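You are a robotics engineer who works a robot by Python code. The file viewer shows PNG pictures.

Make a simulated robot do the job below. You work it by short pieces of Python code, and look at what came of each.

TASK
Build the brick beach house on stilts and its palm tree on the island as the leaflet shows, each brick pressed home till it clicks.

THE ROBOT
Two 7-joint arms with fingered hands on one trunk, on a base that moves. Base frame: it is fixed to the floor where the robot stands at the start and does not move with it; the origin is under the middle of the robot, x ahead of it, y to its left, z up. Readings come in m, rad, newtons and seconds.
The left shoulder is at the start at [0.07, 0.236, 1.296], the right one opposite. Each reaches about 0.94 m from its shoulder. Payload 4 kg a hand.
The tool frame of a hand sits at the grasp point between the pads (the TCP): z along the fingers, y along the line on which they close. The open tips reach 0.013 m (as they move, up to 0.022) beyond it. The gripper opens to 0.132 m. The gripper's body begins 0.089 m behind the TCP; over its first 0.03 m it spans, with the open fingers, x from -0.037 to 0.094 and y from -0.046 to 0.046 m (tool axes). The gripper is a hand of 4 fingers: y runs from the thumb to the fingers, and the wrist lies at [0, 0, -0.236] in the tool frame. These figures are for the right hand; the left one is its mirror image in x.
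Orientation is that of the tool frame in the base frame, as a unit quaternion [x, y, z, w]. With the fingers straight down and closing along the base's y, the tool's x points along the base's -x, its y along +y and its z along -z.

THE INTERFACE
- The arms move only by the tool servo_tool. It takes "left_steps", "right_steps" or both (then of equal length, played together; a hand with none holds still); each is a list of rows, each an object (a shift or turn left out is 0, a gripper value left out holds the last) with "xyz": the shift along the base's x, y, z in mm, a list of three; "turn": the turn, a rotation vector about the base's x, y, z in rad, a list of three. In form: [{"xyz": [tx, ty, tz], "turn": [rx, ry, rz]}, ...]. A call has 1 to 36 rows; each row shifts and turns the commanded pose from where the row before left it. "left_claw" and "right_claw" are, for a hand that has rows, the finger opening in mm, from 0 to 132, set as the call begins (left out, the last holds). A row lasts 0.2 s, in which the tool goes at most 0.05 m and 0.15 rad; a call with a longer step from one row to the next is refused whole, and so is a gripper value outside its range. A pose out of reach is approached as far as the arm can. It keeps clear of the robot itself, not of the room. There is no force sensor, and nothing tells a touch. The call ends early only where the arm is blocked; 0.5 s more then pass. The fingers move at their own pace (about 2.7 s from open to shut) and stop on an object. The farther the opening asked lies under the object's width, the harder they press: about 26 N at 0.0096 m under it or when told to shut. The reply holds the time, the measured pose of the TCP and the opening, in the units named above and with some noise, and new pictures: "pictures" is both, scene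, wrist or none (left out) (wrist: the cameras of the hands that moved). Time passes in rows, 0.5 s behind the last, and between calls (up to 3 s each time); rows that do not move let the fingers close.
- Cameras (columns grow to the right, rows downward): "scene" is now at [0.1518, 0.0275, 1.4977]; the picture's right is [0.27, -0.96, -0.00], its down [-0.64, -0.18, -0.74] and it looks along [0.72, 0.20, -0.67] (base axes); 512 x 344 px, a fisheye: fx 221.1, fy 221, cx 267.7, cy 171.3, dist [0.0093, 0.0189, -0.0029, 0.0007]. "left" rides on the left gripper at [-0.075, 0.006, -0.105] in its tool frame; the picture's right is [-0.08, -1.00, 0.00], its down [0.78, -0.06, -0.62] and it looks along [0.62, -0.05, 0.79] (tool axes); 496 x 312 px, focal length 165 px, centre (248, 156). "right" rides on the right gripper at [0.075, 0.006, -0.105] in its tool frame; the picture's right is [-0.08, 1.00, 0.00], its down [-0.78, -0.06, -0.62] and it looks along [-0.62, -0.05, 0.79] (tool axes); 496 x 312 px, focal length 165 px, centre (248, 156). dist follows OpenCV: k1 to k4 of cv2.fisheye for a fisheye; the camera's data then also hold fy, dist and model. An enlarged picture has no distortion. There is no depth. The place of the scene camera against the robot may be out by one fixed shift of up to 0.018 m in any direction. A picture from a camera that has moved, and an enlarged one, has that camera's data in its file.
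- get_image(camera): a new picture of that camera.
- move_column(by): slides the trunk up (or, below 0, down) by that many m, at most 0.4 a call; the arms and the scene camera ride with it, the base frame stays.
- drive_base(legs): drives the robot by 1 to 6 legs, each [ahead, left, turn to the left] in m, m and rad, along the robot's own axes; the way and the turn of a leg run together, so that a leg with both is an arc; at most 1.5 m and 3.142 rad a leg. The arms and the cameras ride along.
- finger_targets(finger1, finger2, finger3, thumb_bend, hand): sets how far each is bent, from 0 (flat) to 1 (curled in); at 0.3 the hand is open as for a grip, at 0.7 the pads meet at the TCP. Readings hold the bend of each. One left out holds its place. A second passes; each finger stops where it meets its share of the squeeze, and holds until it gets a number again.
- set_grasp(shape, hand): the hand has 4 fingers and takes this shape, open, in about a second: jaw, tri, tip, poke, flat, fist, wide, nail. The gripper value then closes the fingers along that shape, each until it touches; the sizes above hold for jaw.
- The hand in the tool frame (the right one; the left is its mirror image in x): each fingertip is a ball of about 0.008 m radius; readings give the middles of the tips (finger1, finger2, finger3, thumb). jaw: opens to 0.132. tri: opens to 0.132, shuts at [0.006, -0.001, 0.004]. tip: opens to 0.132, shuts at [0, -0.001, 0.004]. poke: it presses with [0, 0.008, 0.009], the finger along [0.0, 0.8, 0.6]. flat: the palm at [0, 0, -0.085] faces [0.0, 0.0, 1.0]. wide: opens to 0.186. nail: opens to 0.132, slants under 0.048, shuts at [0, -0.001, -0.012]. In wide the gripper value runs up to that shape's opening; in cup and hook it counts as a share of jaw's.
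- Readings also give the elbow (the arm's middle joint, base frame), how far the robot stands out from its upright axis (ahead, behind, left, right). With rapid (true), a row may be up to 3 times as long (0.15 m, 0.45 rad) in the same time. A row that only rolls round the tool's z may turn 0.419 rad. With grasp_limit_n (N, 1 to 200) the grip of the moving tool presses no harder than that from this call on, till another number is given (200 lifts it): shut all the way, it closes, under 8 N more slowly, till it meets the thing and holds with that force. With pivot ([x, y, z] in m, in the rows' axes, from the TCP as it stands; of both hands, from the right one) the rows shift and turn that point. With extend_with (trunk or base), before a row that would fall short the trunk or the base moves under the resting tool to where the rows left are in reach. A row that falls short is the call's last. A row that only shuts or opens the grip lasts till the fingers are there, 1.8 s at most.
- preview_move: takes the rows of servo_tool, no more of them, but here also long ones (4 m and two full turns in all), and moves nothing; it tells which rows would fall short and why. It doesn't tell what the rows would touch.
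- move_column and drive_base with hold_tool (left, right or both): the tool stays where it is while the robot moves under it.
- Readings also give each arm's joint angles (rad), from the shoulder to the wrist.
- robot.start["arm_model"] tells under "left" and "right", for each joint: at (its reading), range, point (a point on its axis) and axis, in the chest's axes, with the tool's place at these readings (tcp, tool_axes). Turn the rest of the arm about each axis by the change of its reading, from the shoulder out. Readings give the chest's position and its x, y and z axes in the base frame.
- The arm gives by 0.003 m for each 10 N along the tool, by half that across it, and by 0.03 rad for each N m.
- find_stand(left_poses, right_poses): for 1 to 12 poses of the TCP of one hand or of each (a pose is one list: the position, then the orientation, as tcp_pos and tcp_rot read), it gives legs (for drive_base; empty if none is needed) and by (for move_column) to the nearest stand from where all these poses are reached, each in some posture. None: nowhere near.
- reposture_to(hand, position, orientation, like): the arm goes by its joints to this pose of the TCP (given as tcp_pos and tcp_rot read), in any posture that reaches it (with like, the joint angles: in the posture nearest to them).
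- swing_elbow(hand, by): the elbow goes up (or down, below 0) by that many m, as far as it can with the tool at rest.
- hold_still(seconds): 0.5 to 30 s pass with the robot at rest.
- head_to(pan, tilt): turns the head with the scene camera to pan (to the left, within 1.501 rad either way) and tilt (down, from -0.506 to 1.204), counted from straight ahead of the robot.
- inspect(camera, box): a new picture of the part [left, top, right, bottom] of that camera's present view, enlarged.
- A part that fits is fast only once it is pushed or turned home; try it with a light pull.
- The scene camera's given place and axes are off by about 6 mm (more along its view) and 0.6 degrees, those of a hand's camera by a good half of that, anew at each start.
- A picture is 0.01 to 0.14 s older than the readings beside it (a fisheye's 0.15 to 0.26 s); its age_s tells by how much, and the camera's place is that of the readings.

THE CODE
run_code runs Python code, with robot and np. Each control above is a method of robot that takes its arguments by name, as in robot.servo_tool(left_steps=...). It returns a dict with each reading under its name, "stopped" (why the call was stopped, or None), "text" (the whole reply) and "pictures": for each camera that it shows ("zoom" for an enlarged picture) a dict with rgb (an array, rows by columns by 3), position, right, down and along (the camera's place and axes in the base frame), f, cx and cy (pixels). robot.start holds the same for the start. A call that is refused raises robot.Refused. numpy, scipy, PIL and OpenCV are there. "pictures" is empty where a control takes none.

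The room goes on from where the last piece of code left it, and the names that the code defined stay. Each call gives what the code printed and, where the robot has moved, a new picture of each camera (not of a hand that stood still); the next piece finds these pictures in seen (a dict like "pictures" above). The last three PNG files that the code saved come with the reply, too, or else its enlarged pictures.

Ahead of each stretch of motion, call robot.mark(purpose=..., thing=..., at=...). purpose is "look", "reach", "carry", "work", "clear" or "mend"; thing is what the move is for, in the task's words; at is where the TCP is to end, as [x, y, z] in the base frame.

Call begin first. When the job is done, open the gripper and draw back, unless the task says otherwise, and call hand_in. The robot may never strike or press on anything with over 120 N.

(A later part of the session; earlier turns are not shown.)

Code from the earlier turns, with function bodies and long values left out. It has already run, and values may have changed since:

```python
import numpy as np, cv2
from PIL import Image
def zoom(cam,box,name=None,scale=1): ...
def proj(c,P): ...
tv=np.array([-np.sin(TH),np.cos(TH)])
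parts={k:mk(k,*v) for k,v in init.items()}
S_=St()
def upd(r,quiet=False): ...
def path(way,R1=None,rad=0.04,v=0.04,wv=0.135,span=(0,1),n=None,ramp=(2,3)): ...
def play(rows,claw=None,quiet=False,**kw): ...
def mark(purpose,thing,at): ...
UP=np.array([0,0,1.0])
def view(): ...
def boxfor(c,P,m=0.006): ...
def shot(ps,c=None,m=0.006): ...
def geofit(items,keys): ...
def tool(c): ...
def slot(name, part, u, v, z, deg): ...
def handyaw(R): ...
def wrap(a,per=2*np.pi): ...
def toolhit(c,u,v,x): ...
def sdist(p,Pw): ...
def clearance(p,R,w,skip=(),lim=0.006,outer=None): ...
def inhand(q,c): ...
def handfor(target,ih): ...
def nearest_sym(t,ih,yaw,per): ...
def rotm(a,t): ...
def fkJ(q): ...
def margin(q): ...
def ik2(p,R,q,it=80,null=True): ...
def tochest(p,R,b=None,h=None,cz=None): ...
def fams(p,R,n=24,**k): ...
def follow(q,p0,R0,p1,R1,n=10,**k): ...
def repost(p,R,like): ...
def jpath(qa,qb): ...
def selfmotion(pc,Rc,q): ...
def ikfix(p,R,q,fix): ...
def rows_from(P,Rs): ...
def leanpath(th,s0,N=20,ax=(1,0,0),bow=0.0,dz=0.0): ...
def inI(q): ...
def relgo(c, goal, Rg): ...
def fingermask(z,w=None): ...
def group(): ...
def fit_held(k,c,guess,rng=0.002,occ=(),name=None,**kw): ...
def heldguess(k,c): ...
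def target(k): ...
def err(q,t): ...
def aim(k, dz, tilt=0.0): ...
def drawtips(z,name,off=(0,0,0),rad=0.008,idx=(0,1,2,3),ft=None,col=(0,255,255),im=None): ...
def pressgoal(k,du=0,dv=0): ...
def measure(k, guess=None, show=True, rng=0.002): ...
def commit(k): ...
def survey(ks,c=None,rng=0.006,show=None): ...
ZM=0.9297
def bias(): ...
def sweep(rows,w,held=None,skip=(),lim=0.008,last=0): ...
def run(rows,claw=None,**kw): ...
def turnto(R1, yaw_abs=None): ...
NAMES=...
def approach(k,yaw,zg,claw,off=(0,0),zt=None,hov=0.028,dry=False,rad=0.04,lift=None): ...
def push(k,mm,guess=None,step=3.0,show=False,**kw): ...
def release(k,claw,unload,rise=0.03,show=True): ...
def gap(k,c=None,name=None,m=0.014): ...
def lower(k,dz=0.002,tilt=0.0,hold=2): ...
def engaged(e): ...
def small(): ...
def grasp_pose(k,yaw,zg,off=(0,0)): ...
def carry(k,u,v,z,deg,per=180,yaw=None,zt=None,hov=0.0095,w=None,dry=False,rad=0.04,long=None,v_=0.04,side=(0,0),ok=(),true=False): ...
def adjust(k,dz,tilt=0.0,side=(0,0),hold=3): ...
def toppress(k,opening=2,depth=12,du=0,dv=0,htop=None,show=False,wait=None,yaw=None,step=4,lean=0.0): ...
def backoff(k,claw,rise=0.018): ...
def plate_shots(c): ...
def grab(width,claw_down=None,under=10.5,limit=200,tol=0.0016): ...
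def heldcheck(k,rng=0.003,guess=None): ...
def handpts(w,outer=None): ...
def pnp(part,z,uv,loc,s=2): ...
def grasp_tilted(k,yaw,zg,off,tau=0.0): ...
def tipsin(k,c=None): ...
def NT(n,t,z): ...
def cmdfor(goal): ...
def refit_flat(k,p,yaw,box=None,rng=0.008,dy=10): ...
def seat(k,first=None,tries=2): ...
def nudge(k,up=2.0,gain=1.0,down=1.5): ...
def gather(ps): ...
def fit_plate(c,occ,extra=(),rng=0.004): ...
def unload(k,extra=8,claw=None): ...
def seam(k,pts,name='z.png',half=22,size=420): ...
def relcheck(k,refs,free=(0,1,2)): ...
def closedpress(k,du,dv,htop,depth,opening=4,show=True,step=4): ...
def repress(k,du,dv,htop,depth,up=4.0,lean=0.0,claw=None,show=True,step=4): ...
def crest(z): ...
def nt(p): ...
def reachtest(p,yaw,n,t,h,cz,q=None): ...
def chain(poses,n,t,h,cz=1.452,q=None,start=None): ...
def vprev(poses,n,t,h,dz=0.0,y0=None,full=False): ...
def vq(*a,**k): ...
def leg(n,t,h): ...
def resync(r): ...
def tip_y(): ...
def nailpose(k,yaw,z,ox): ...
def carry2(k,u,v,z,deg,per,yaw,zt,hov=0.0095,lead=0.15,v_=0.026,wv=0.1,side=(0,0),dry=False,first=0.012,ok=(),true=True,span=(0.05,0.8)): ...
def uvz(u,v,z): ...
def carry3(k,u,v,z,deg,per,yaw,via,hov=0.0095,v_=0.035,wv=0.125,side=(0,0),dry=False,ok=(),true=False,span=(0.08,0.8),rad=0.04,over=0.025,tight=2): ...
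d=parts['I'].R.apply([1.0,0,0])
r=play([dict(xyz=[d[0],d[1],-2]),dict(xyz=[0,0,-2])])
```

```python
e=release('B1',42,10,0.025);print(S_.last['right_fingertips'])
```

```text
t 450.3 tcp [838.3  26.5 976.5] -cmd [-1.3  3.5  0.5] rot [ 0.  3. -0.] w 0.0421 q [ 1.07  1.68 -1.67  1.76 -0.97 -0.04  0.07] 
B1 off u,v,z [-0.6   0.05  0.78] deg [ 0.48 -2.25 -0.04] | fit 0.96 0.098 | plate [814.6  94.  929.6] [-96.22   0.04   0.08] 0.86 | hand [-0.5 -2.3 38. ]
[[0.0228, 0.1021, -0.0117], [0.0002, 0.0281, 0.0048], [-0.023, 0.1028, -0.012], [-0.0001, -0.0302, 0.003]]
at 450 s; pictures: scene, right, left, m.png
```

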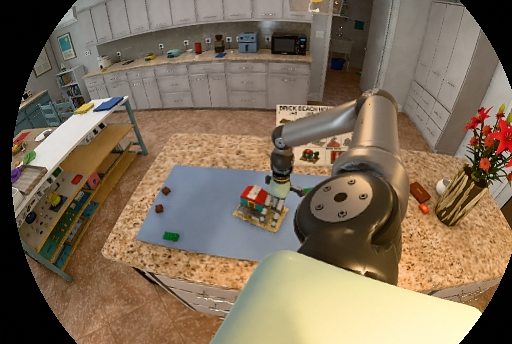

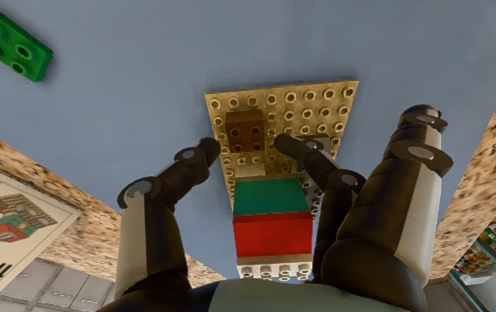

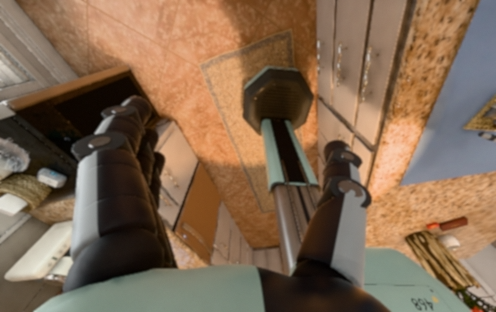

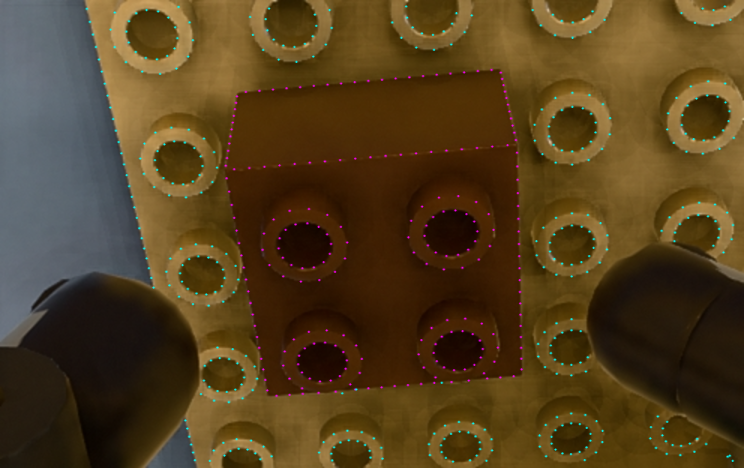

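```python
e=closedpress('B1',0.0035,0.001,0.0212,10,opening=5,show=True);gap('B1');tipsin('B1');
```

```text
opening 0.0156
B1 off u,v,z [-0.79  0.1   0.44] deg [ 0.5  -2.64 -0.12] | fit 0.73 0.09 | plate [814.3  93.2 929.8] [-96.23   0.1    0.04] 0.79 | hand [-5.3 -1.2 37.9]
t 453.4 tcp [839.9  21.1 970.5] -cmd [-1.3  1.1  8.1] rot [-1. -4. -0.] w 0.0073 q [ 1.06  1.67 -1.68  1.74 -0.95 -0.04  0.06] 
[[0.0229, 0.0995, -0.0091], [-0.0001, 0.0068, 0.0034], [-0.0225, 0.1015, -0.0107], [-0.0008, -0.0107, 0.0012]] [0.04, 0.71, 0.03, 0.68]
B1 off u,v,z [-0.73  0.03 -1.14] deg [ 0.11 -0.57  0.23] | fit 0.89 0.098 | plate [814.8  93.7 929.5] [-96.23   0.05   0.04] 0.78 | hand [-4.9 -0.2 34.8]
B1 gap 0.63 | with lean -0.22 [ 0.32 -1.09] corners [-0.   -0.61  0.18 -0.43] inl 0.82 n 100
finger, thumb in the part frame [[-6.5, -4.9, 31.5], [11.0, -4.4, 33.4]]
at 453 s; pictures: scene, right, m.png
```

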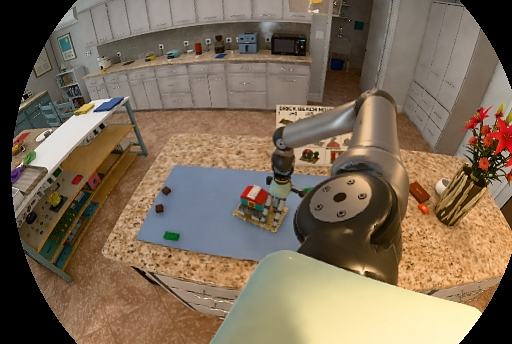

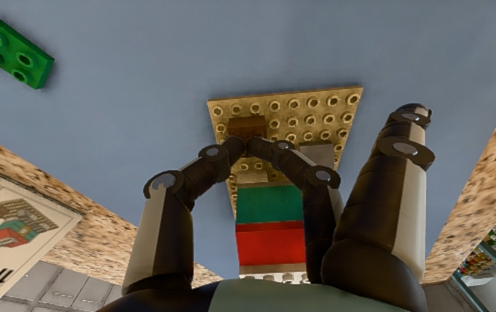

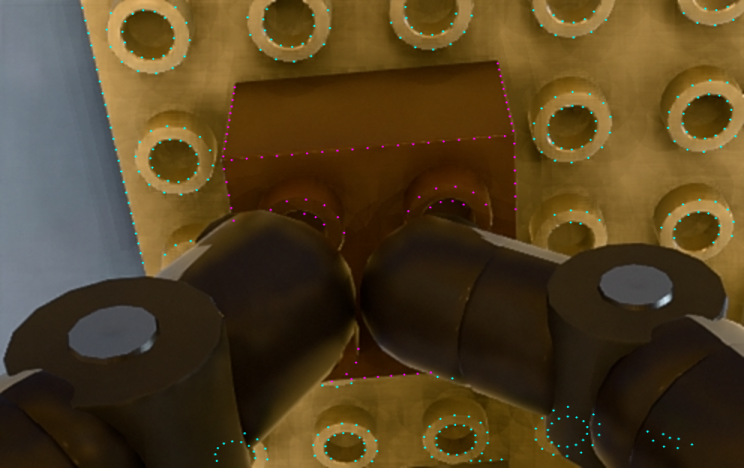

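```python
play([dict(xyz=[0,0,-3]),dict(xyz=[0,0,0])]);S_.depth=13
mark('clear',NAMES['B'],S_.p+UP*0.03)
play([dict(xyz=[0,0,14]),dict(xyz=[0,0,12]),dict(xyz=[0,0,8])])
e=measure('B1','seat',show=True);gap('B1');
zs=zoom('scene',[258,198,294,234],'l2.png',1.7)
```

```text
t 454.3 tcp [843.6  21.3 967.7] -cmd [2.4 1.3 8.3] rot [ -0. -11.  -3.] w 0.0077 q [ 1.05  1.67 -1.68  1.74 -0.94 -0.04  0.06] 
t 455.4 tcp [839.4  21.9 993.4] -cmd [-1.8  1.9  0. ] rot [-1.  2.  3.] w 0.0035 q [ 1.07  1.71 -1.63  1.79 -1.02 -0.03  0.07] 
B1 off u,v,z [-0.85  0.04 -1.24] deg [-0.02  0.19  0.01] | fit 0.99 0.109 | plate [813.2  94.5 930.6] [-96.75   0.03   0.06] 0.82 | hand [-4.5  0.6 58.1]
B1 gap 0.05 | with lean -0.22 [-0.07 -0.35] corners [-0.11 -0.3  -0.14 -0.34] inl 0.95 n 168
at 455 s; pictures: scene, right, m.png, l2.png
```

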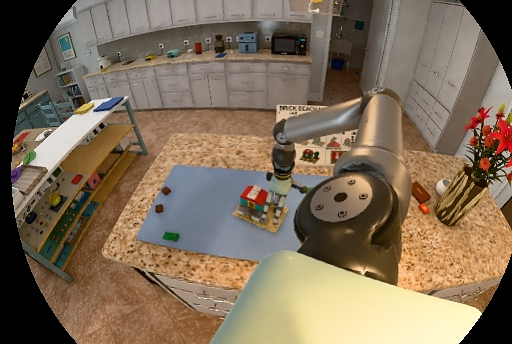

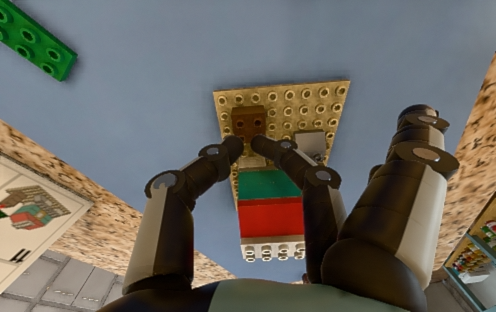

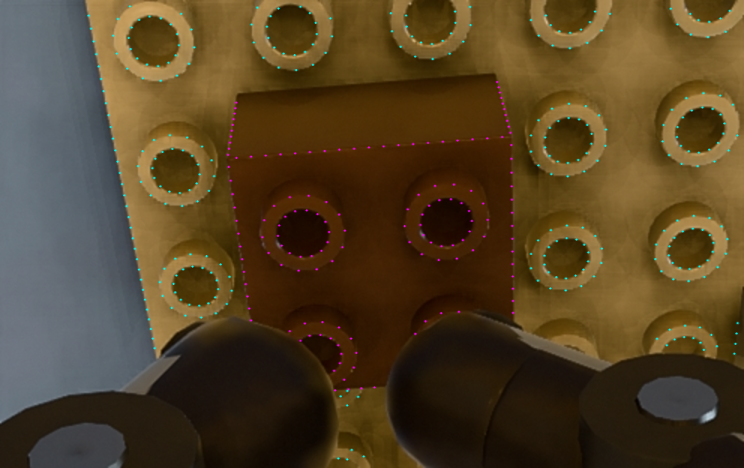

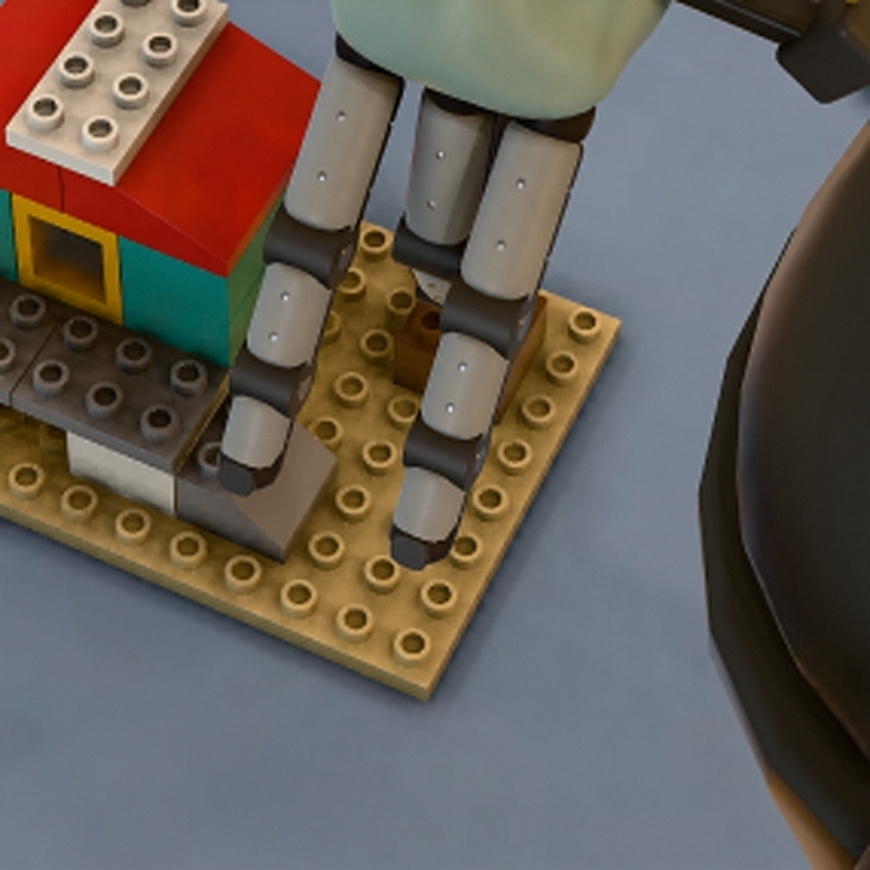

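```python
bias_e=err(parts['B1'],target('B1'))[0];commit('B1')
survey(['G1'],c=S_.c,rng=0.012)
palm=slot('B1',parts['B1'],10,6,0.0064,0).p
def at(k,z): return np.r_[parts[k].p[:2],ZM+z]
def pm(z): return np.r_[palm[:2],ZM+z]
psB=[('up',pm(0.125),84),('B3h',at('B3',0.10),79),('B3',at('B3',0.017),79),('B3h',at('B3',0.125),79),('palm',pm(0.125),84),('palm',pm(0.03),84),('palm',pm(0.125),84),
('B2h',at('B2',0.10),128),('B2',at('B2',0.017),128),('B2h',at('B2',0.125),128),('palm',pm(0.125),84),('palm',pm(0.05),84),('palm',pm(0.09),84),
('G1h',at('G1',0.05),114),('G1',at('G1',-0.002),114),('G1h',at('G1',0.03),114),('palm',pm(0.09),84),('palm',pm(0.05),84),('palm',pm(0.1),84),
('G2h',at('G2',0.06),104),('G2',at('G2',-0.002),104),('G2h',at('G2',0.03),104),('palm',pm(0.11),174),('palm',pm(0.055),174)]
for h in (1.0,1.112,1.25,1.38):
    for t in (0.16,0.10,0.05,0.0):
        print(h,t,vq([('s',NT(0.8,t-0.2,ZM+0.125),84+np.degrees(h-1.456))]+psB[1:],0.165,t,h,0,y0=84))
```

```text
G1 [998.1  -78.49 930.4 ] ypr deg [-61.19   0.     0.  ] {'n': 241, 'inl': np.float64(0.9), 'rms': 0.127, 'sd': array([0.45, 0.08, 0.45, 4.11])}
Traceback (most recent call last):
  File "code218", line 12, in <module>
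    print(h,t,vq([('s',NT(0.8,t-0.2,ZM+0.125),84+np.degrees(h-1.456))]+psB[1:],0.165,t,h,0,y0=84))
              ~~^^^^^^^^^^^^^^^^^^^^^^^^^^^^^^^^^^^^^^^^^^^^^^^^^^^^^^^^^^^^^^^^^^^^^^^^^^^^^^^^^
  File "code180", line 4, in vq
    with contextlib.redirect_stdout(s): vprev(*a,**k)
                                        ~~~~~^^^^^^^^
  File "code178", line 11, in vprev
    r=robot.preview_move(right_steps=rows);t_=r['text']
Refused: row 23 goes too far
at 455 s; pictures: scene, 1458_zoom.png
```

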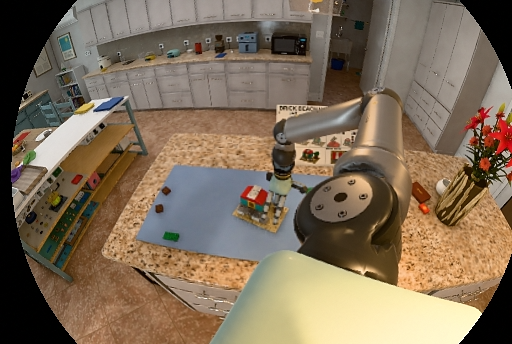

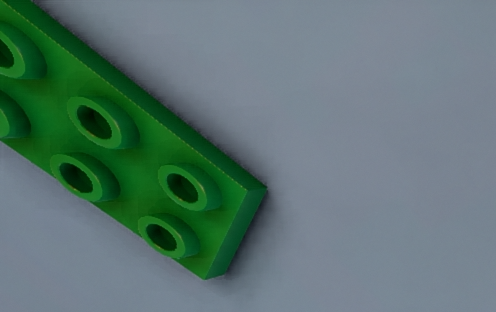

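```python
psB2=[p for p in psB[1:] if not p[0].startswith('B2')];psB2=psB2[:5]+psB2[8:];print([p[0] for p in psB2])
for h in (1.0,1.112,1.25,1.38):
    for t in (0.14,0.09,0.04,-0.01):
        print(h,t,vq(psB2,0.165,t,h,0,y0=84))
```

```text
['B3h', 'B3', 'B3h', 'palm', 'palm', 'palm', 'G1h', 'G1', 'G1h', 'palm', 'palm', 'palm', 'G2h', 'G2', 'G2h', 'palm', 'palm']
1.0 0.14 row 8 (row 8: the arm is stretched; short by 0.037 m and 0.0 r
1.0 0.09 OK
1.0 0.04 row 1, 2, 3 (row 1: joint 3 at its end (1 is at the shoulder);
1.0 -0.01 row 1, 2, 3 (row 1: joint 3 at its end (1 is at the shoulder);
1.112 0.14 row 8, 9 (row 8: the arm is stretched; short by 0.044 m and 0.
1.112 0.09 OK
1.112 0.04 OK
1.112 -0.01 row 1, 2, 3 (row 1: joint 3 at its end (1 is at the shoulder);
1.25 0.14 row 7, 8, 9, 14 (row 7: joint 3 at its end (1 is at the should
1.25 0.09 OK
1.25 0.04 OK
1.25 -0.01 OK
1.38 0.14 row 7, 8, 9, 10 (row 7: joint 3 at its end (1 is at the should
1.38 0.09 row 7, 8, 9, 10 (row 7: joint 3 at its end (1 is at the should
1.38 0.04 row 7, 14 (row 7: joint 3 at its end (1 is at the shoulder); s
1.38 -0.01 OK
at 455 s; pictures: scene
```

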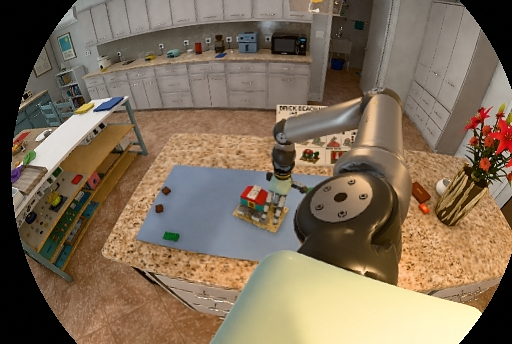

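```python
ok=[vq(psB2,n,0.045,1.2,0,y0=84) for n in (0.17,0.155)]+[vq(psB[1:12],0.165,0.045,1.2,0,y0=84)];print(ok)
if all(o=='OK' for o in ok):
    top=np.r_[S_.p[:2],ZM+0.135];mark('clear',NAMES['B'],top);run(path([top],None,v=0.03,ramp=(1,2)))
    L=leg(0.165,0.045,1.2);print(L);mark('reach',NAMES['B'],at('B3',0.018))
    r=robot.drive_base(legs=[L]);print(r['stopped'],r['robot x, y, heading'],nt(np.r_[r['robot x, y, heading'][:2],0]),r['clock']);resync(r);print(nt(S_.p),np.degrees(handyaw(S_.R)),r['right_joint angles'])
```

```text
['OK', 'OK', 'OK']
t 456.7 tcp [ 842.5   20.9 1067. ] -cmd [1.3 0.9 2.3] rot [-1.  2.  3.] w 0.0035 q [ 1.13  1.81 -1.46  1.88 -1.23  0.02  0.08] 
[0.26204416570602934, 0.14146518107519845, -0.256]
None [0.1468, 0.0841, 1.209] [0.162 0.048 0.   ] 459.2
[ 0.816 -0.044  1.065] 68.80863797549243 [1.126, 1.803, -1.461, 1.876, -1.232, 0.016, 0.082]
at 459 s; pictures: scene, right, left
```

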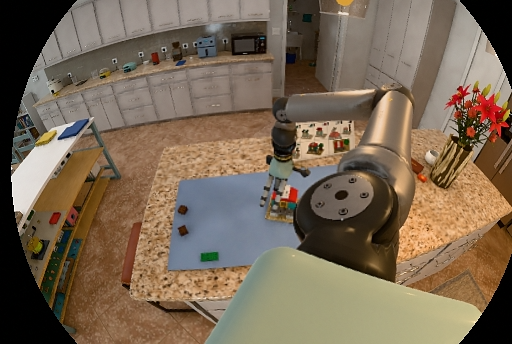

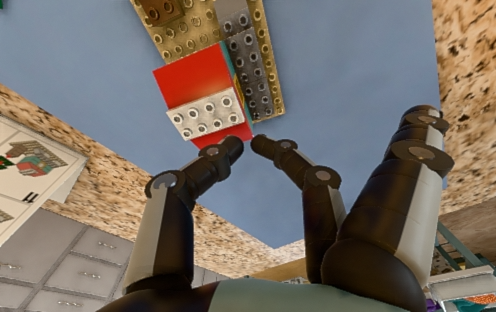

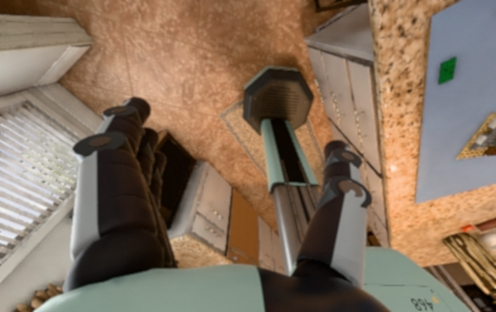

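```python
def approach2(k,yaw,zg,claw,via=(),off=(0,0),hov=0.028,over=0.03,dry=False,rad=0.06,v=0.04,pose=None,span=(0.08,0.85)):
    g,Rg=pose or grasp_pose(k,np.radians(yaw),zg,off);S_.g=(k,np.radians(yaw),zg,off,claw);gc=g-np.array([0.0005,0.001,0.001])
    rows=path(list(via)+[gc+UP*(hov+over),gc+UP*hov],Rg,span=span,rad=rad,v=v)
    sw=sweep(rows,claw*1e-3,lim=0.012);print('yaw',round(np.degrees(wrap(handyaw(Rg))),1),'rows',len(rows),'at grasp',clearance(g,Rg,claw*1e-3,[k],outer=0),'way',sw)
    if dry: print(robot.preview_move(right_steps=rows[:36])['text'].split('\n')[0]);return
    if any(v_[0]<2 for v_ in sw.values()): raise RuntimeError('tight')
    mark('reach',NAMES[k[0]],g);run(rows,claw,grasp_limit_n=200)
    S_.c=survey([k],show='l1.png')
S_.b=np.zeros(3)
approach2('B2',38,0.019,47,via=[NT(0.80,0.09,ZM+0.13)])
```

```text
yaw 38.1 rows 13 at grasp {} way {}
t 462.3 tcp [656.8 505.7 975.6] -cmd [-2.6 -2.8 -0.1] rot [ 3. -2. -0.] w 0.0459 q [ 1.3   0.76 -1.62  1.3  -1.26 -0.12  1.06] 
B2 [660.34 508.9  928.64] ypr deg [38.23  0.    0.  ] {'n': 227, 'inl': np.float64(0.99), 'rms': 0.096, 'sd': array([0.2 , 0.14, 0.39, 4.91])}
at 462 s; pictures: scene, right, l1.png
```

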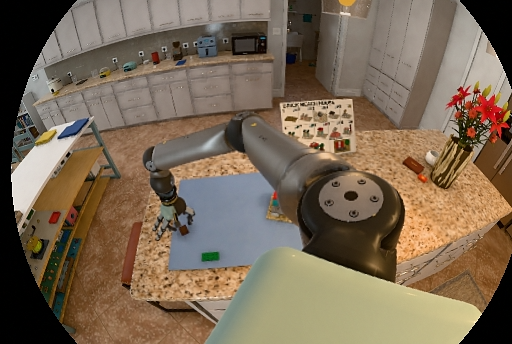

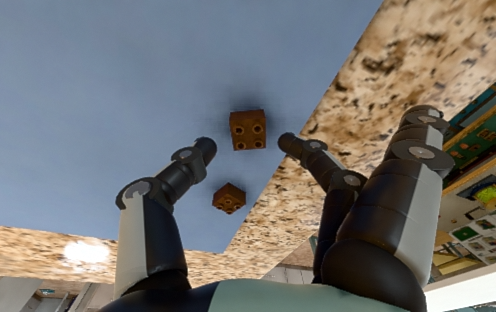

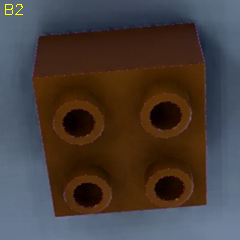

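```python
DEPTH={'B':0.0014}
_fit_held0=fit_held;_survey0=survey
def _deb(q,c,k):
    d=np.array(c['position'])-(q.p+UP*q.H);L=np.linalg.norm(d);q.p=q.p+d/L*DEPTH.get(k[0],0)*(L/0.13)
def fit_held(k,c,*a,**kw):
    q,f,z=_fit_held0(k,c,*a,**kw);_deb(q,c,k);return q,f,z
def survey(ks,c=None,**kw):
    c=_survey0(ks,c,**kw)
    for k in ks: _deb(parts[k],c,k)
    return c
_deb(parts['B2'],S_.c,'B2');S_.g=('B2',S_.g[1],0.018,(0,0),47)
grab(31.8);tipsin('B2')
via=[S_.p+UP*0.04,uvz(-3.5,5.5,0.134),uvz(10.3,6,0.134)]
carry3('B2',10,6,0.0256,0,90,84,via,dry=True,hov=0.0105,over=0.03);
```

```text
fix [  1.2   3.4 -26.5] {} {}
B2 [659.76 510.15 929.22] ypr deg [38.23  0.    0.  ] {'n': 223, 'inl': np.float64(0.97), 'rms': 0.108, 'sd': array([0.2 , 0.14, 0.34, 5.3 ])}
left [0.7 0.  1. ]
t 464.8 tcp [657.9 509.9 950. ] -cmd [-2.7 -2.   0.8] rot [8. 2. 2.] w 0.0276 q [ 1.26  0.73 -1.64  1.22 -1.21 -0.12  1.02] 
[[0.0227, 0.092, -0.0028], [-0.0005, 0.0211, 0.0051], [-0.0225, 0.0939, -0.0052], [0.0004, -0.0213, 0.0029]] [0.12, 0.63, 0.11, 0.62]
held [ 0.4 -0.8 18.1] [-0.2  0.  -1.7] 0.97 0.09
finger, thumb in the part frame [[0.8, 21.5, 13.6], [0.1, -20.9, 14.6]]
yaw 83.5 rows 24 at seat {} way {}
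every row is in reach
at 465 s; pictures: scene, right, g.png
```

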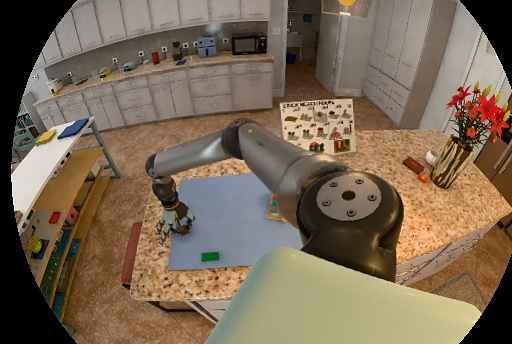

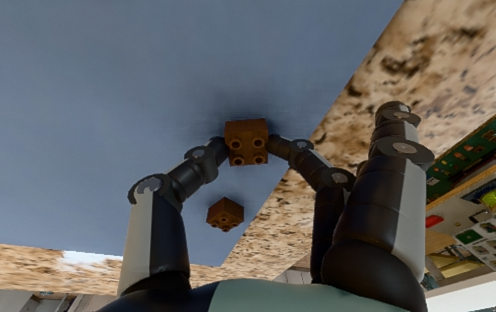

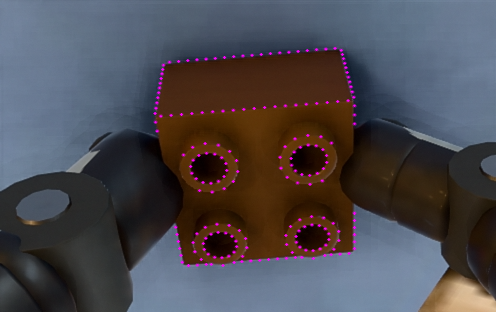

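```python
e=carry3('B2',10,6,0.0256,0,90,84,via,hov=0.0105,over=0.03);tipsin('B2');
```

```text
yaw 83.5 rows 24 at seat {} way {}
t 469.8 tcp [836.4  24.5 983.4] -cmd [-0.7 -1.5 -0.9] rot [1. 1. 1.] w 0.0276 q [ 1.28  1.91 -1.92  1.67 -0.95  0.06 -0.49] 
B2 off u,v,z [ 0.68 -1.23  9.6 ] deg [ 0.31 -0.27  0.13] | fit 0.95 0.106 | plate [814.   93.8 928.4] [-96.69   0.13   0.1 ] 0.86 | hand [ 0.1 -1.  18.4]
finger, thumb in the part frame [[0.5, 21.7, 14.0], [-0.3, -20.8, 14.9]]
at 470 s; pictures: scene, right, m.png
```

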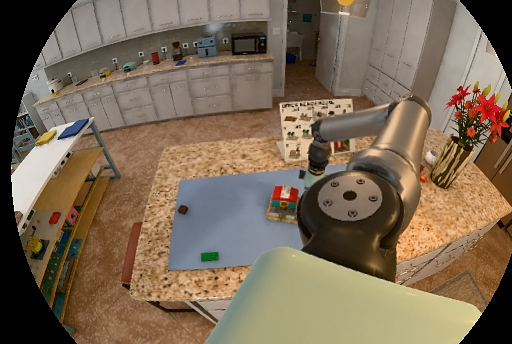

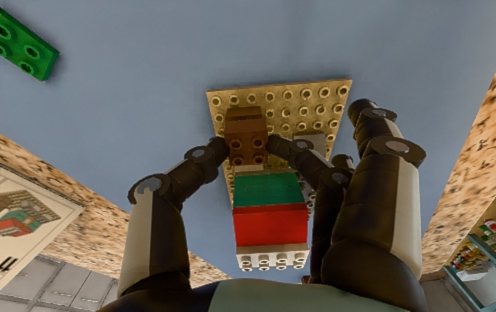

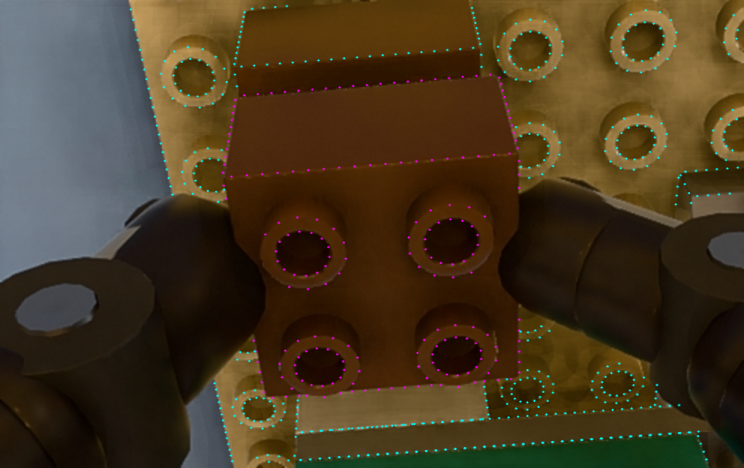

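```python
e=lower('B2',dz=0.002);small();
```

```text
t 471.3 tcp [836.7  26.3 978.2] -cmd [-1.7 -0.3  1.5] rot [ 2. -0.  3.] w 0.0277 q [ 1.28  1.9  -1.94  1.66 -0.92  0.06 -0.49] 
B2 off u,v,z [ 0.4  -0.93  4.28] deg [ 0.21 -0.22  0.14] | fit 0.95 0.109 | plate [813.5  94.  931.2] [-96.75   0.1    0.08] 0.85 | hand [ 0.1 -0.8 18.1]
at 471 s; pictures: scene, right, m.png
```

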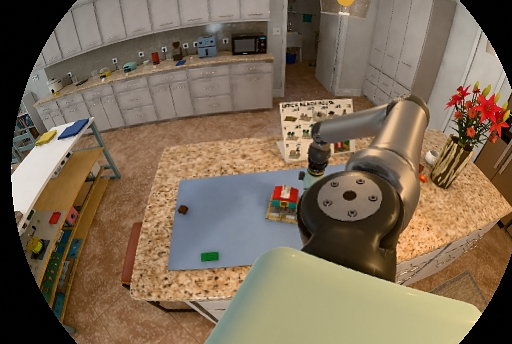

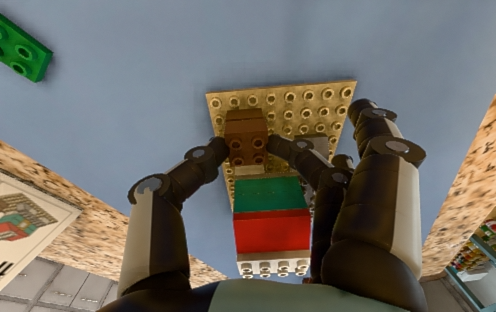

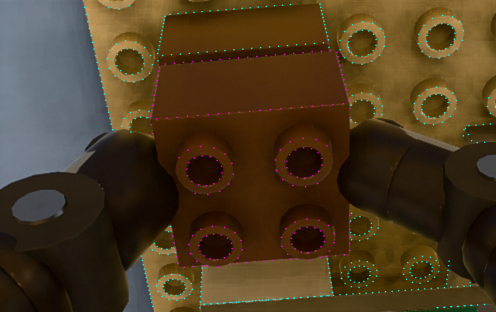

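```python
e=nudge('B2',up=1.2);small();
```

```text
t 472.6 tcp [837.9  26.3 977.5] -cmd [-1.5 -0.6  1.1] rot [ 2. -0.  4.] w 0.0277 q [ 1.28  1.89 -1.94  1.66 -0.92  0.06 -0.49] 
B2 off u,v,z [ 0.18 -0.09  3.64] deg [0.4  0.   0.05] | fit 0.94 0.106 | plate [813.7  93.8 929.9] [-96.76   0.1    0.1 ] 0.84 | hand [ 0.1 -1.  18.1]
at 473 s; pictures: scene, m.png
```

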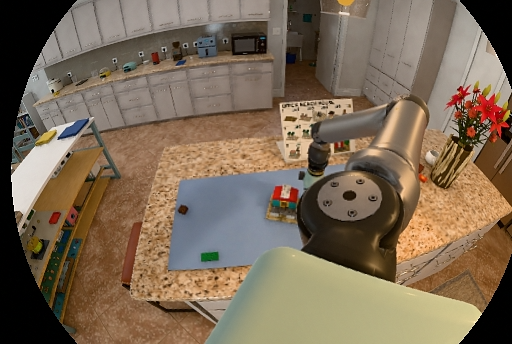

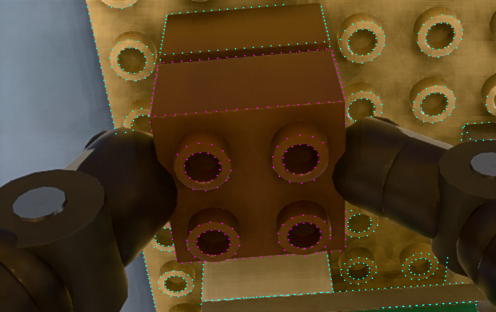

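```python
r=play([dict(xyz=[0,0,-3])]*4+[dict(xyz=[0,0,0])]);print(r['right_fingertips'],r['right_bend'])
parts['B2'].p-=UP*0.003;e=measure('B2','on',rng=0.003);tipsin('B2');gap('B2');
```

```text
t 474.1 tcp [837.   26.8 972.4] -cmd [-2.4 -0.1  8. ] rot [ 0. -5.  3.] w 0.0291 q [ 1.27  1.87 -1.96  1.64 -0.9   0.07 -0.49] 
[[0.023, 0.0775, 0.004], [0.0002, 0.0215, 0.0037], [-0.0233, 0.0768, 0.0044], [-0.0001, -0.0211, 0.0013]] [0.27, 0.63, 0.27, 0.61]
B2 off u,v,z [-0.17  0.08 -0.03] deg [ 0.06  0.04 -0.  ] | fit 0.93 0.097 | plate [813.1  93.9 930.1] [-96.74   0.12   0.08] 0.82 | hand [ 0.1 -0.6 16.4]
finger, thumb in the part frame [[-0.2, 21.8, 13.2], [0.2, -20.9, 14.6]]
B2 gap 0.05 | with lean -0.06 [-0.16 -0.25] corners [-0.04  0.05 -0.17 -0.09] inl 0.86 n 193
at 474 s; pictures: scene, right, m.png
```

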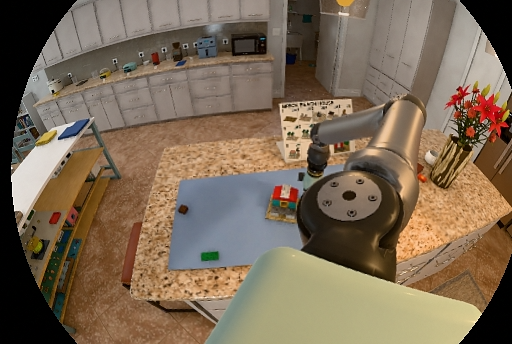

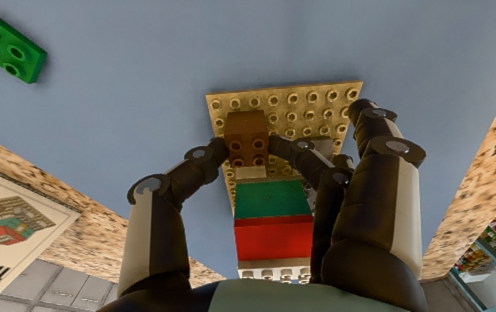

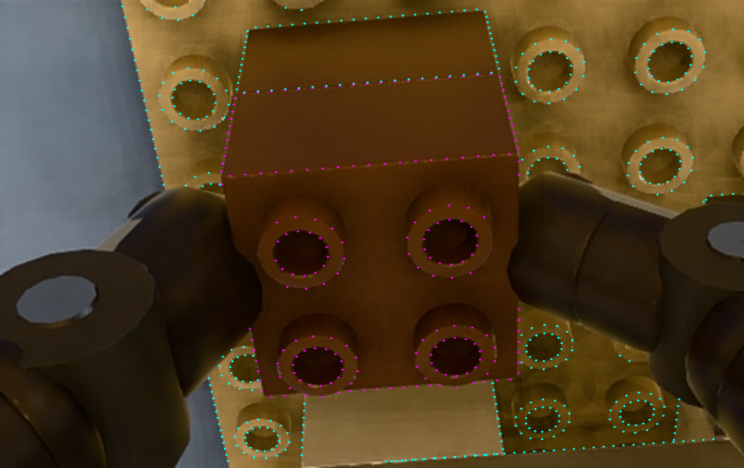

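```python
e=release('B2',47,7,0.03,show=False);g_,cs=gap('B2')
if abs(g_)<0.3:
    commit('B2');S_.b=bias()
    approach2('B3',79,0.018,47,via=[uvz(10.3,6,0.125),uvz(-3,6.5,0.125)],rad=0.04)
```

```text
t 477.3 tcp [ 838.1   25.8 1001.5] -cmd [-1.3 -1.1  0.1] rot [1. 1. 5.] w 0.0472 q [ 1.3   1.93 -1.88  1.69 -1.01  0.06 -0.5 ] 
B2 off u,v,z [0.37 0.02 0.81] deg [ 0.05 -0.15 -0.  ] | fit 0.98 0.107 | plate [813.4  93.8 929.7] [-96.78   0.08   0.06] 0.83 | hand [ 0.9 -1.5 44.5]
B2 gap 0.09 | with lean -0.09 [-0.08 -0.34] corners [-0.02  0.02 -0.21 -0.16] inl 0.93 n 227
yaw 79.3 rows 18 at grasp {} way {}
t 481.8 tcp [755.8 545.  973.1] -cmd [-0.7  0.  -1.3] rot [1. 4. 5.] w 0.0472 q [ 1.35  0.51 -1.75  0.56 -1.24  0.16 -0.09] 
B3 [758.57 547.78 929.86] ypr deg [-10.59   0.     0.  ] {'n': 226, 'inl': np.float64(0.99), 'rms': 0.085, 'sd': array([0.08, 0.21, 0.36, 4.78])}
at 482 s; pictures: scene, right, l1.png
```

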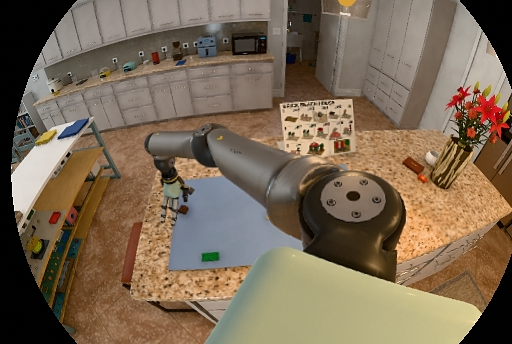

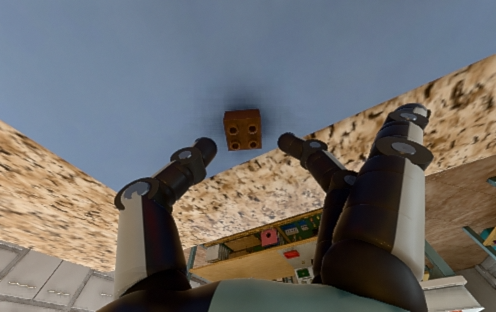

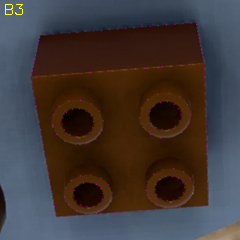

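```python
tx=robot.preview_move(right_steps=[dict(xyz=[0.7,0.7,-9.5])]*3)['text'].split('\n')[0];print(tx)
if tx.startswith('every'):
    grab(31.8);tipsin('B3')
    via=[S_.p+UP*0.04,uvz(-3.5,6,0.134),uvz(10.3,6,0.134)]
    carry3('B3',10,6,0.0448,0,90,84,via,dry=True,hov=0.0105,over=0.02);
```

```text
every row is in reach
fix [  2.7   0.5 -23.7] {} {}
B3 [760.58 545.95 928.73] ypr deg [-10.57   0.     0.  ] {'n': 223, 'inl': np.float64(0.98), 'rms': 0.089, 'sd': array([0.08, 0.22, 0.32, 4.97])}
left [-0.3  0.   1.7]
t 485.1 tcp [757.8 544.4 951.1] -cmd [-1.3 -1.   0.4] rot [1. 0. 3.] w 0.0286 q [ 1.31  0.45 -1.79  0.44 -1.2   0.21 -0.12] 
[[0.023, 0.0892, -0.0008], [0.0004, 0.0196, 0.0046], [-0.0231, 0.0856, 0.0], [-0.0001, -0.0231, 0.0024]] [0.14, 0.63, 0.17, 0.61]
held [-0.3 -1.6 18.8] [-90.   -1.3  -0.1] 0.97 0.089
finger, thumb in the part frame [[-20.8, -0.7, 14.7], [21.9, -0.2, 15.9]]
yaw 83.2 rows 23 at seat {} way {}
every row is in reach
at 485 s; pictures: scene, right, g.png
```

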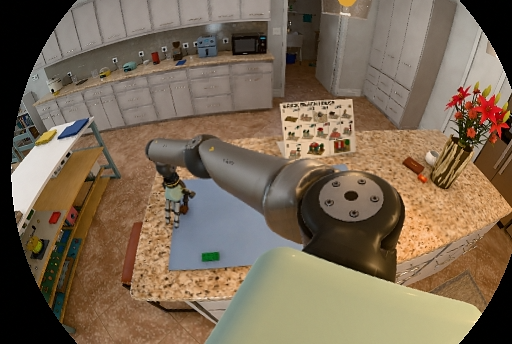

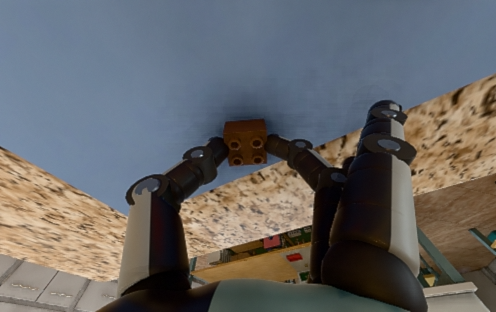

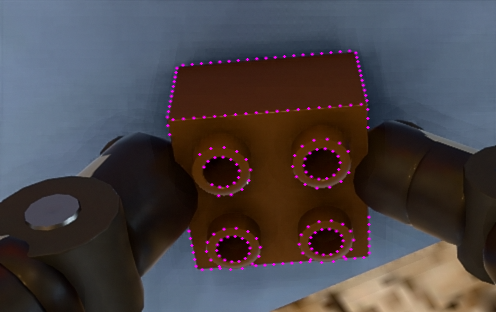

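```python
h0=S_.ih[0].copy();mark('carry',NAMES['B'],pm(0.064))
run(path([S_.p+UP*0.022+np.r_[-tv[:2]*0.012,0]],None,v=0.012,ramp=(1,1)))
heldcheck('B3');tipsin('B3');print(np.round((S_.ih[0]-h0)*1e3,2))
```

```text
t 486.8 tcp [760.4 532.9 971.8] -cmd [-1.5 -0.9 -0.9] rot [1. 0. 3.] w 0.0276 q [ 1.34  0.57 -1.72  0.66 -1.24  0.11 -0.06] 
held [-0.2 -1.5 19.1] [-90.   -1.2  -0.2] 0.97 0.089 z 0.9532
finger, thumb in the part frame [[-20.8, -0.7, 14.9], [21.9, -0.2, 16.2]]
[0.07 0.05 0.22]
at 487 s; pictures: scene, right, g.png
```

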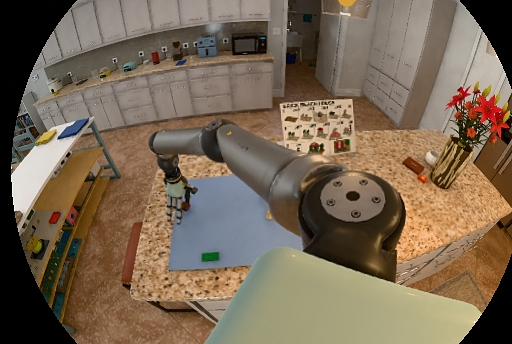

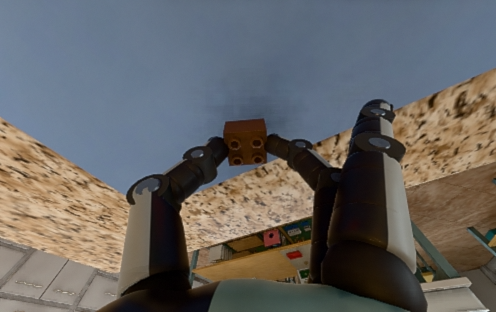

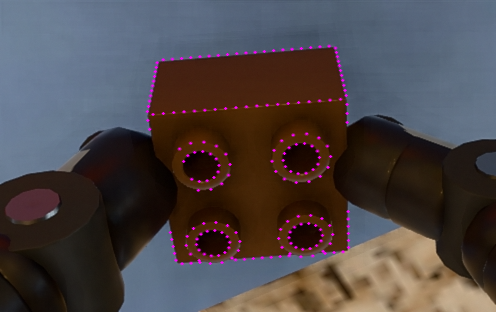

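```python
via=[uvz(-10,6,0.075),uvz(-2.5,6,0.134),uvz(10.3,6,0.134)]
e=carry3('B3',10,6,0.0448,0,90,84,via,hov=0.0105,over=0.02,v_=0.033);tipsin('B3');
```

```text
yaw 83.2 rows 24 at seat {} way {}
t 492.5 tcp [ 835.7   24.2 1004.6] -cmd [-0.6 -0.6  1.1] rot [-0.  2.  2.] w 0.0276 q [ 1.27  1.95 -1.85  1.71 -1.01  0.05 -0.49] 
B3 off u,v,z [ 2.16 -1.35 10.22] deg [0.13 0.12 0.08] | fit 0.98 0.096 | plate [813.4  94.2 929.2] [-96.83   0.06   0.08] 0.85 | hand [-0.2 -1.6 18.8]
finger, thumb in the part frame [[-20.9, -0.5, 14.7], [21.8, 0.0, 15.9]]
at 493 s; pictures: scene, right, m.png
```

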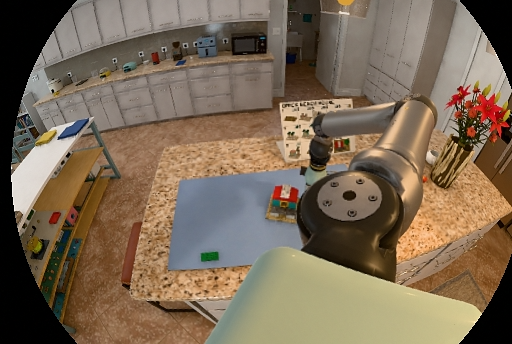

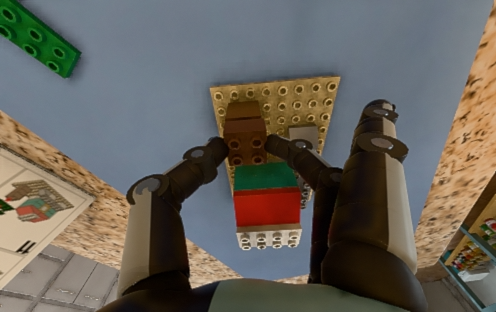

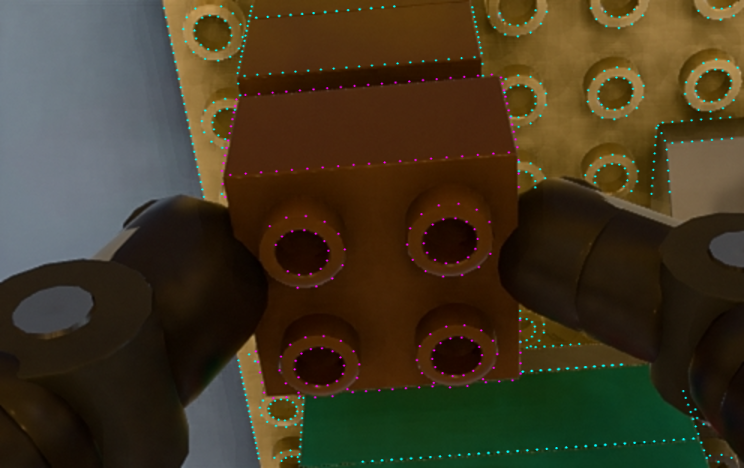

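```python
e=seat('B3',(0.007,0,(0,0)))
```

```text
t 493.6 tcp [ 837.6   25.1 1001.2] -cmd [-0.3 -1.7  0.9] rot [-0.  2.  4.] w 0.0276 q [ 1.27  1.94 -1.86  1.7  -1.    0.05 -0.49] 
B3 off u,v,z [ 0.69 -0.51  6.36] deg [ 0.13 -0.21  0.09] | fit 0.98 0.098 | plate [814.3  94.1 931.1] [-96.65   0.08   0.07] 0.85 | hand [-0.2 -1.6 19. ]
t 495.1 tcp [837.   24.9 997.1] -cmd [-1.5 -2.6  1.4] rot [-2.  1.  3.] w 0.0277 q [ 1.27  1.93 -1.87  1.69 -0.99  0.05 -0.49] 
B3 off u,v,z [0.25 0.09 3.51] deg [ 0.58 -0.34 -0.07] | fit 0.98 0.1 | plate [814.4  93.6 931. ] [-96.75   0.11   0.03] 0.83 | hand [-0.1 -1.7 18.5]
at 495 s; pictures: scene, right, m.png
```

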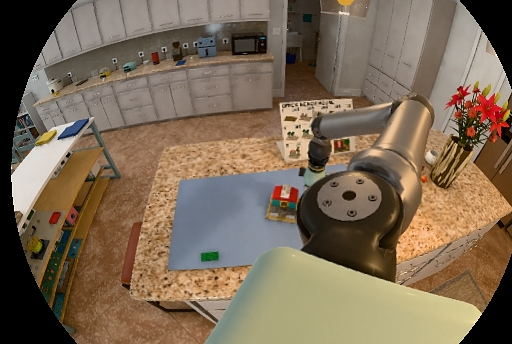

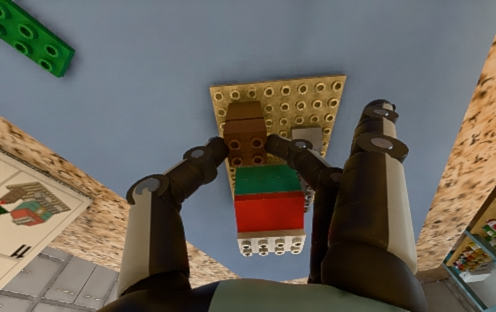

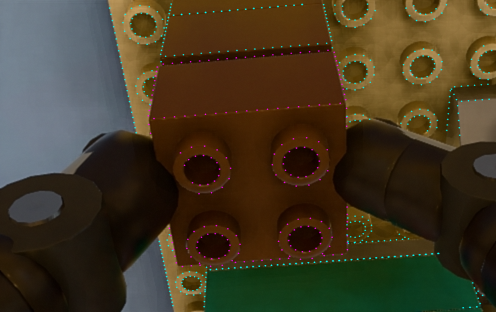

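```python
r=play([dict(xyz=[0,0,-3.1])]*4+[dict(xyz=[0,0,0])]);print(r['right_fingertips'],r['right_bend'])
parts['B3'].p-=UP*0.003;e=measure('B3','on',rng=0.003);tipsin('B3');gap('B3');
```

```text
t 496.2 tcp [836.6  24.6 991.1] -cmd [-1.9 -2.9  7.8] rot [ 2. -4.  3.] w 0.0291 q [ 1.33  1.92 -1.94  1.67 -0.98  0.04 -0.5 ] 
[[0.0228, 0.0861, -0.0003], [-0.0004, 0.0201, 0.004], [-0.0228, 0.0866, -0.0001], [0.0001, -0.0233, 0.0021]] [0.17, 0.63, 0.16, 0.61]
B3 off u,v,z [0.06 0.05 0.24] deg [ 0.09 -0.22 -0.04] | fit 0.98 0.096 | plate [813.7  93.2 930.3] [-96.72   0.1    0.06] 0.82 | hand [-0.2 -1.5 16.9]
finger, thumb in the part frame [[-21.4, 0.2, 13.2], [22.1, -0.3, 14.4]]
B3 gap 0.18 | with lean -0.10 [-0.09 -0.56] corners [ 0.08 -0.23  0.03 -0.28] inl 0.89 n 194
at 496 s; pictures: scene, right, m.png
```

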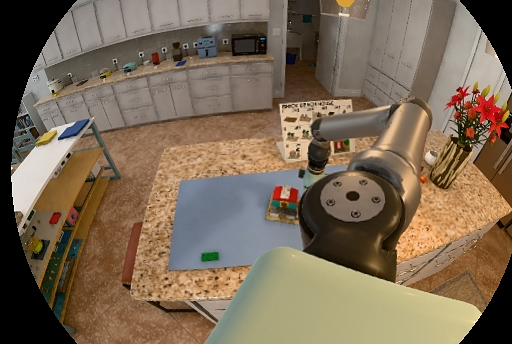

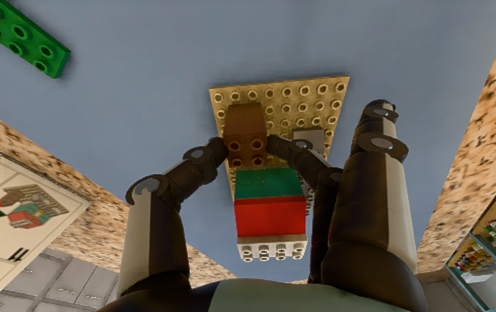

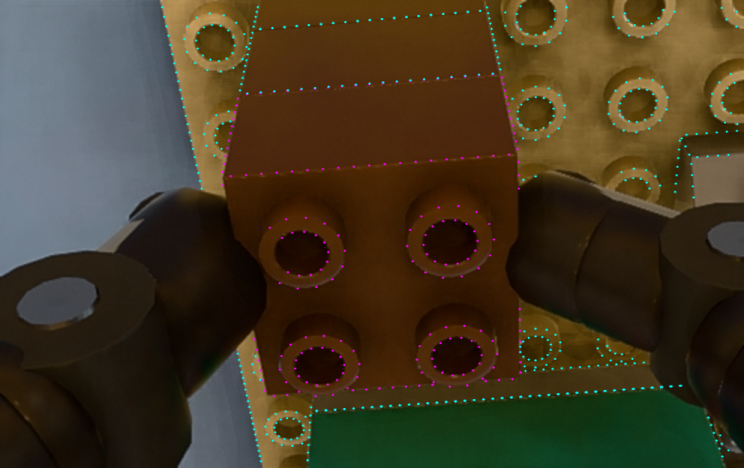

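```python
t=target('B3');c=view();u=proj(c,parts['I'].w(np.array([[0.080,0.032,0.030]])))[0]
z=robot.inspect(camera='right',box=[int(u[0]-42),int(u[1]-24),int(u[0]+41),int(u[1]+28)])['pictures']['zoom']['rgb']
Image.fromarray(cv2.resize(np.clip(z*2.0,0,255).astype(np.uint8),None,fx=2,fy=2,interpolation=cv2.INTER_CUBIC)).save('z.png')
e=release('B3',47,7,0.032,show=False);g_,cs=gap('B3');gap('B2',c=S_.c);gap('B1',c=S_.c);
```

```text
t 499.3 tcp [ 836.9   27.4 1024.5] -cmd [-1.6 -0.1  2.2] rot [1. 3. 4.] w 0.0476 q [ 1.32  1.96 -1.82  1.72 -1.08  0.04 -0.5 ] 
B3 off u,v,z [0.06 0.12 0.44] deg [0.09 0.04 0.01] | fit 0.98 0.099 | plate [814.3  93.2 930.4] [-96.76   0.05   0.1 ] 0.83 | hand [ 1.6 -2.6 47.3]
B3 gap 0.20 | with lean -0.10 [-0.29 -0.57] corners [ 0.13 -0.18 -0.03 -0.34] inl 0.92 n 227
B2 gap -0.22 | with lean -0.20 [0.02 0.02] corners [-0.2  -0.21 -0.19 -0.2 ] inl 0.34 n 229
B1 gap 0.96 | with lean 0.47 [ 0.77 -0.81] corners [0.48 0.03 0.91 0.46] inl 0.95 n 41
at 499 s; pictures: scene, right, z.png
```

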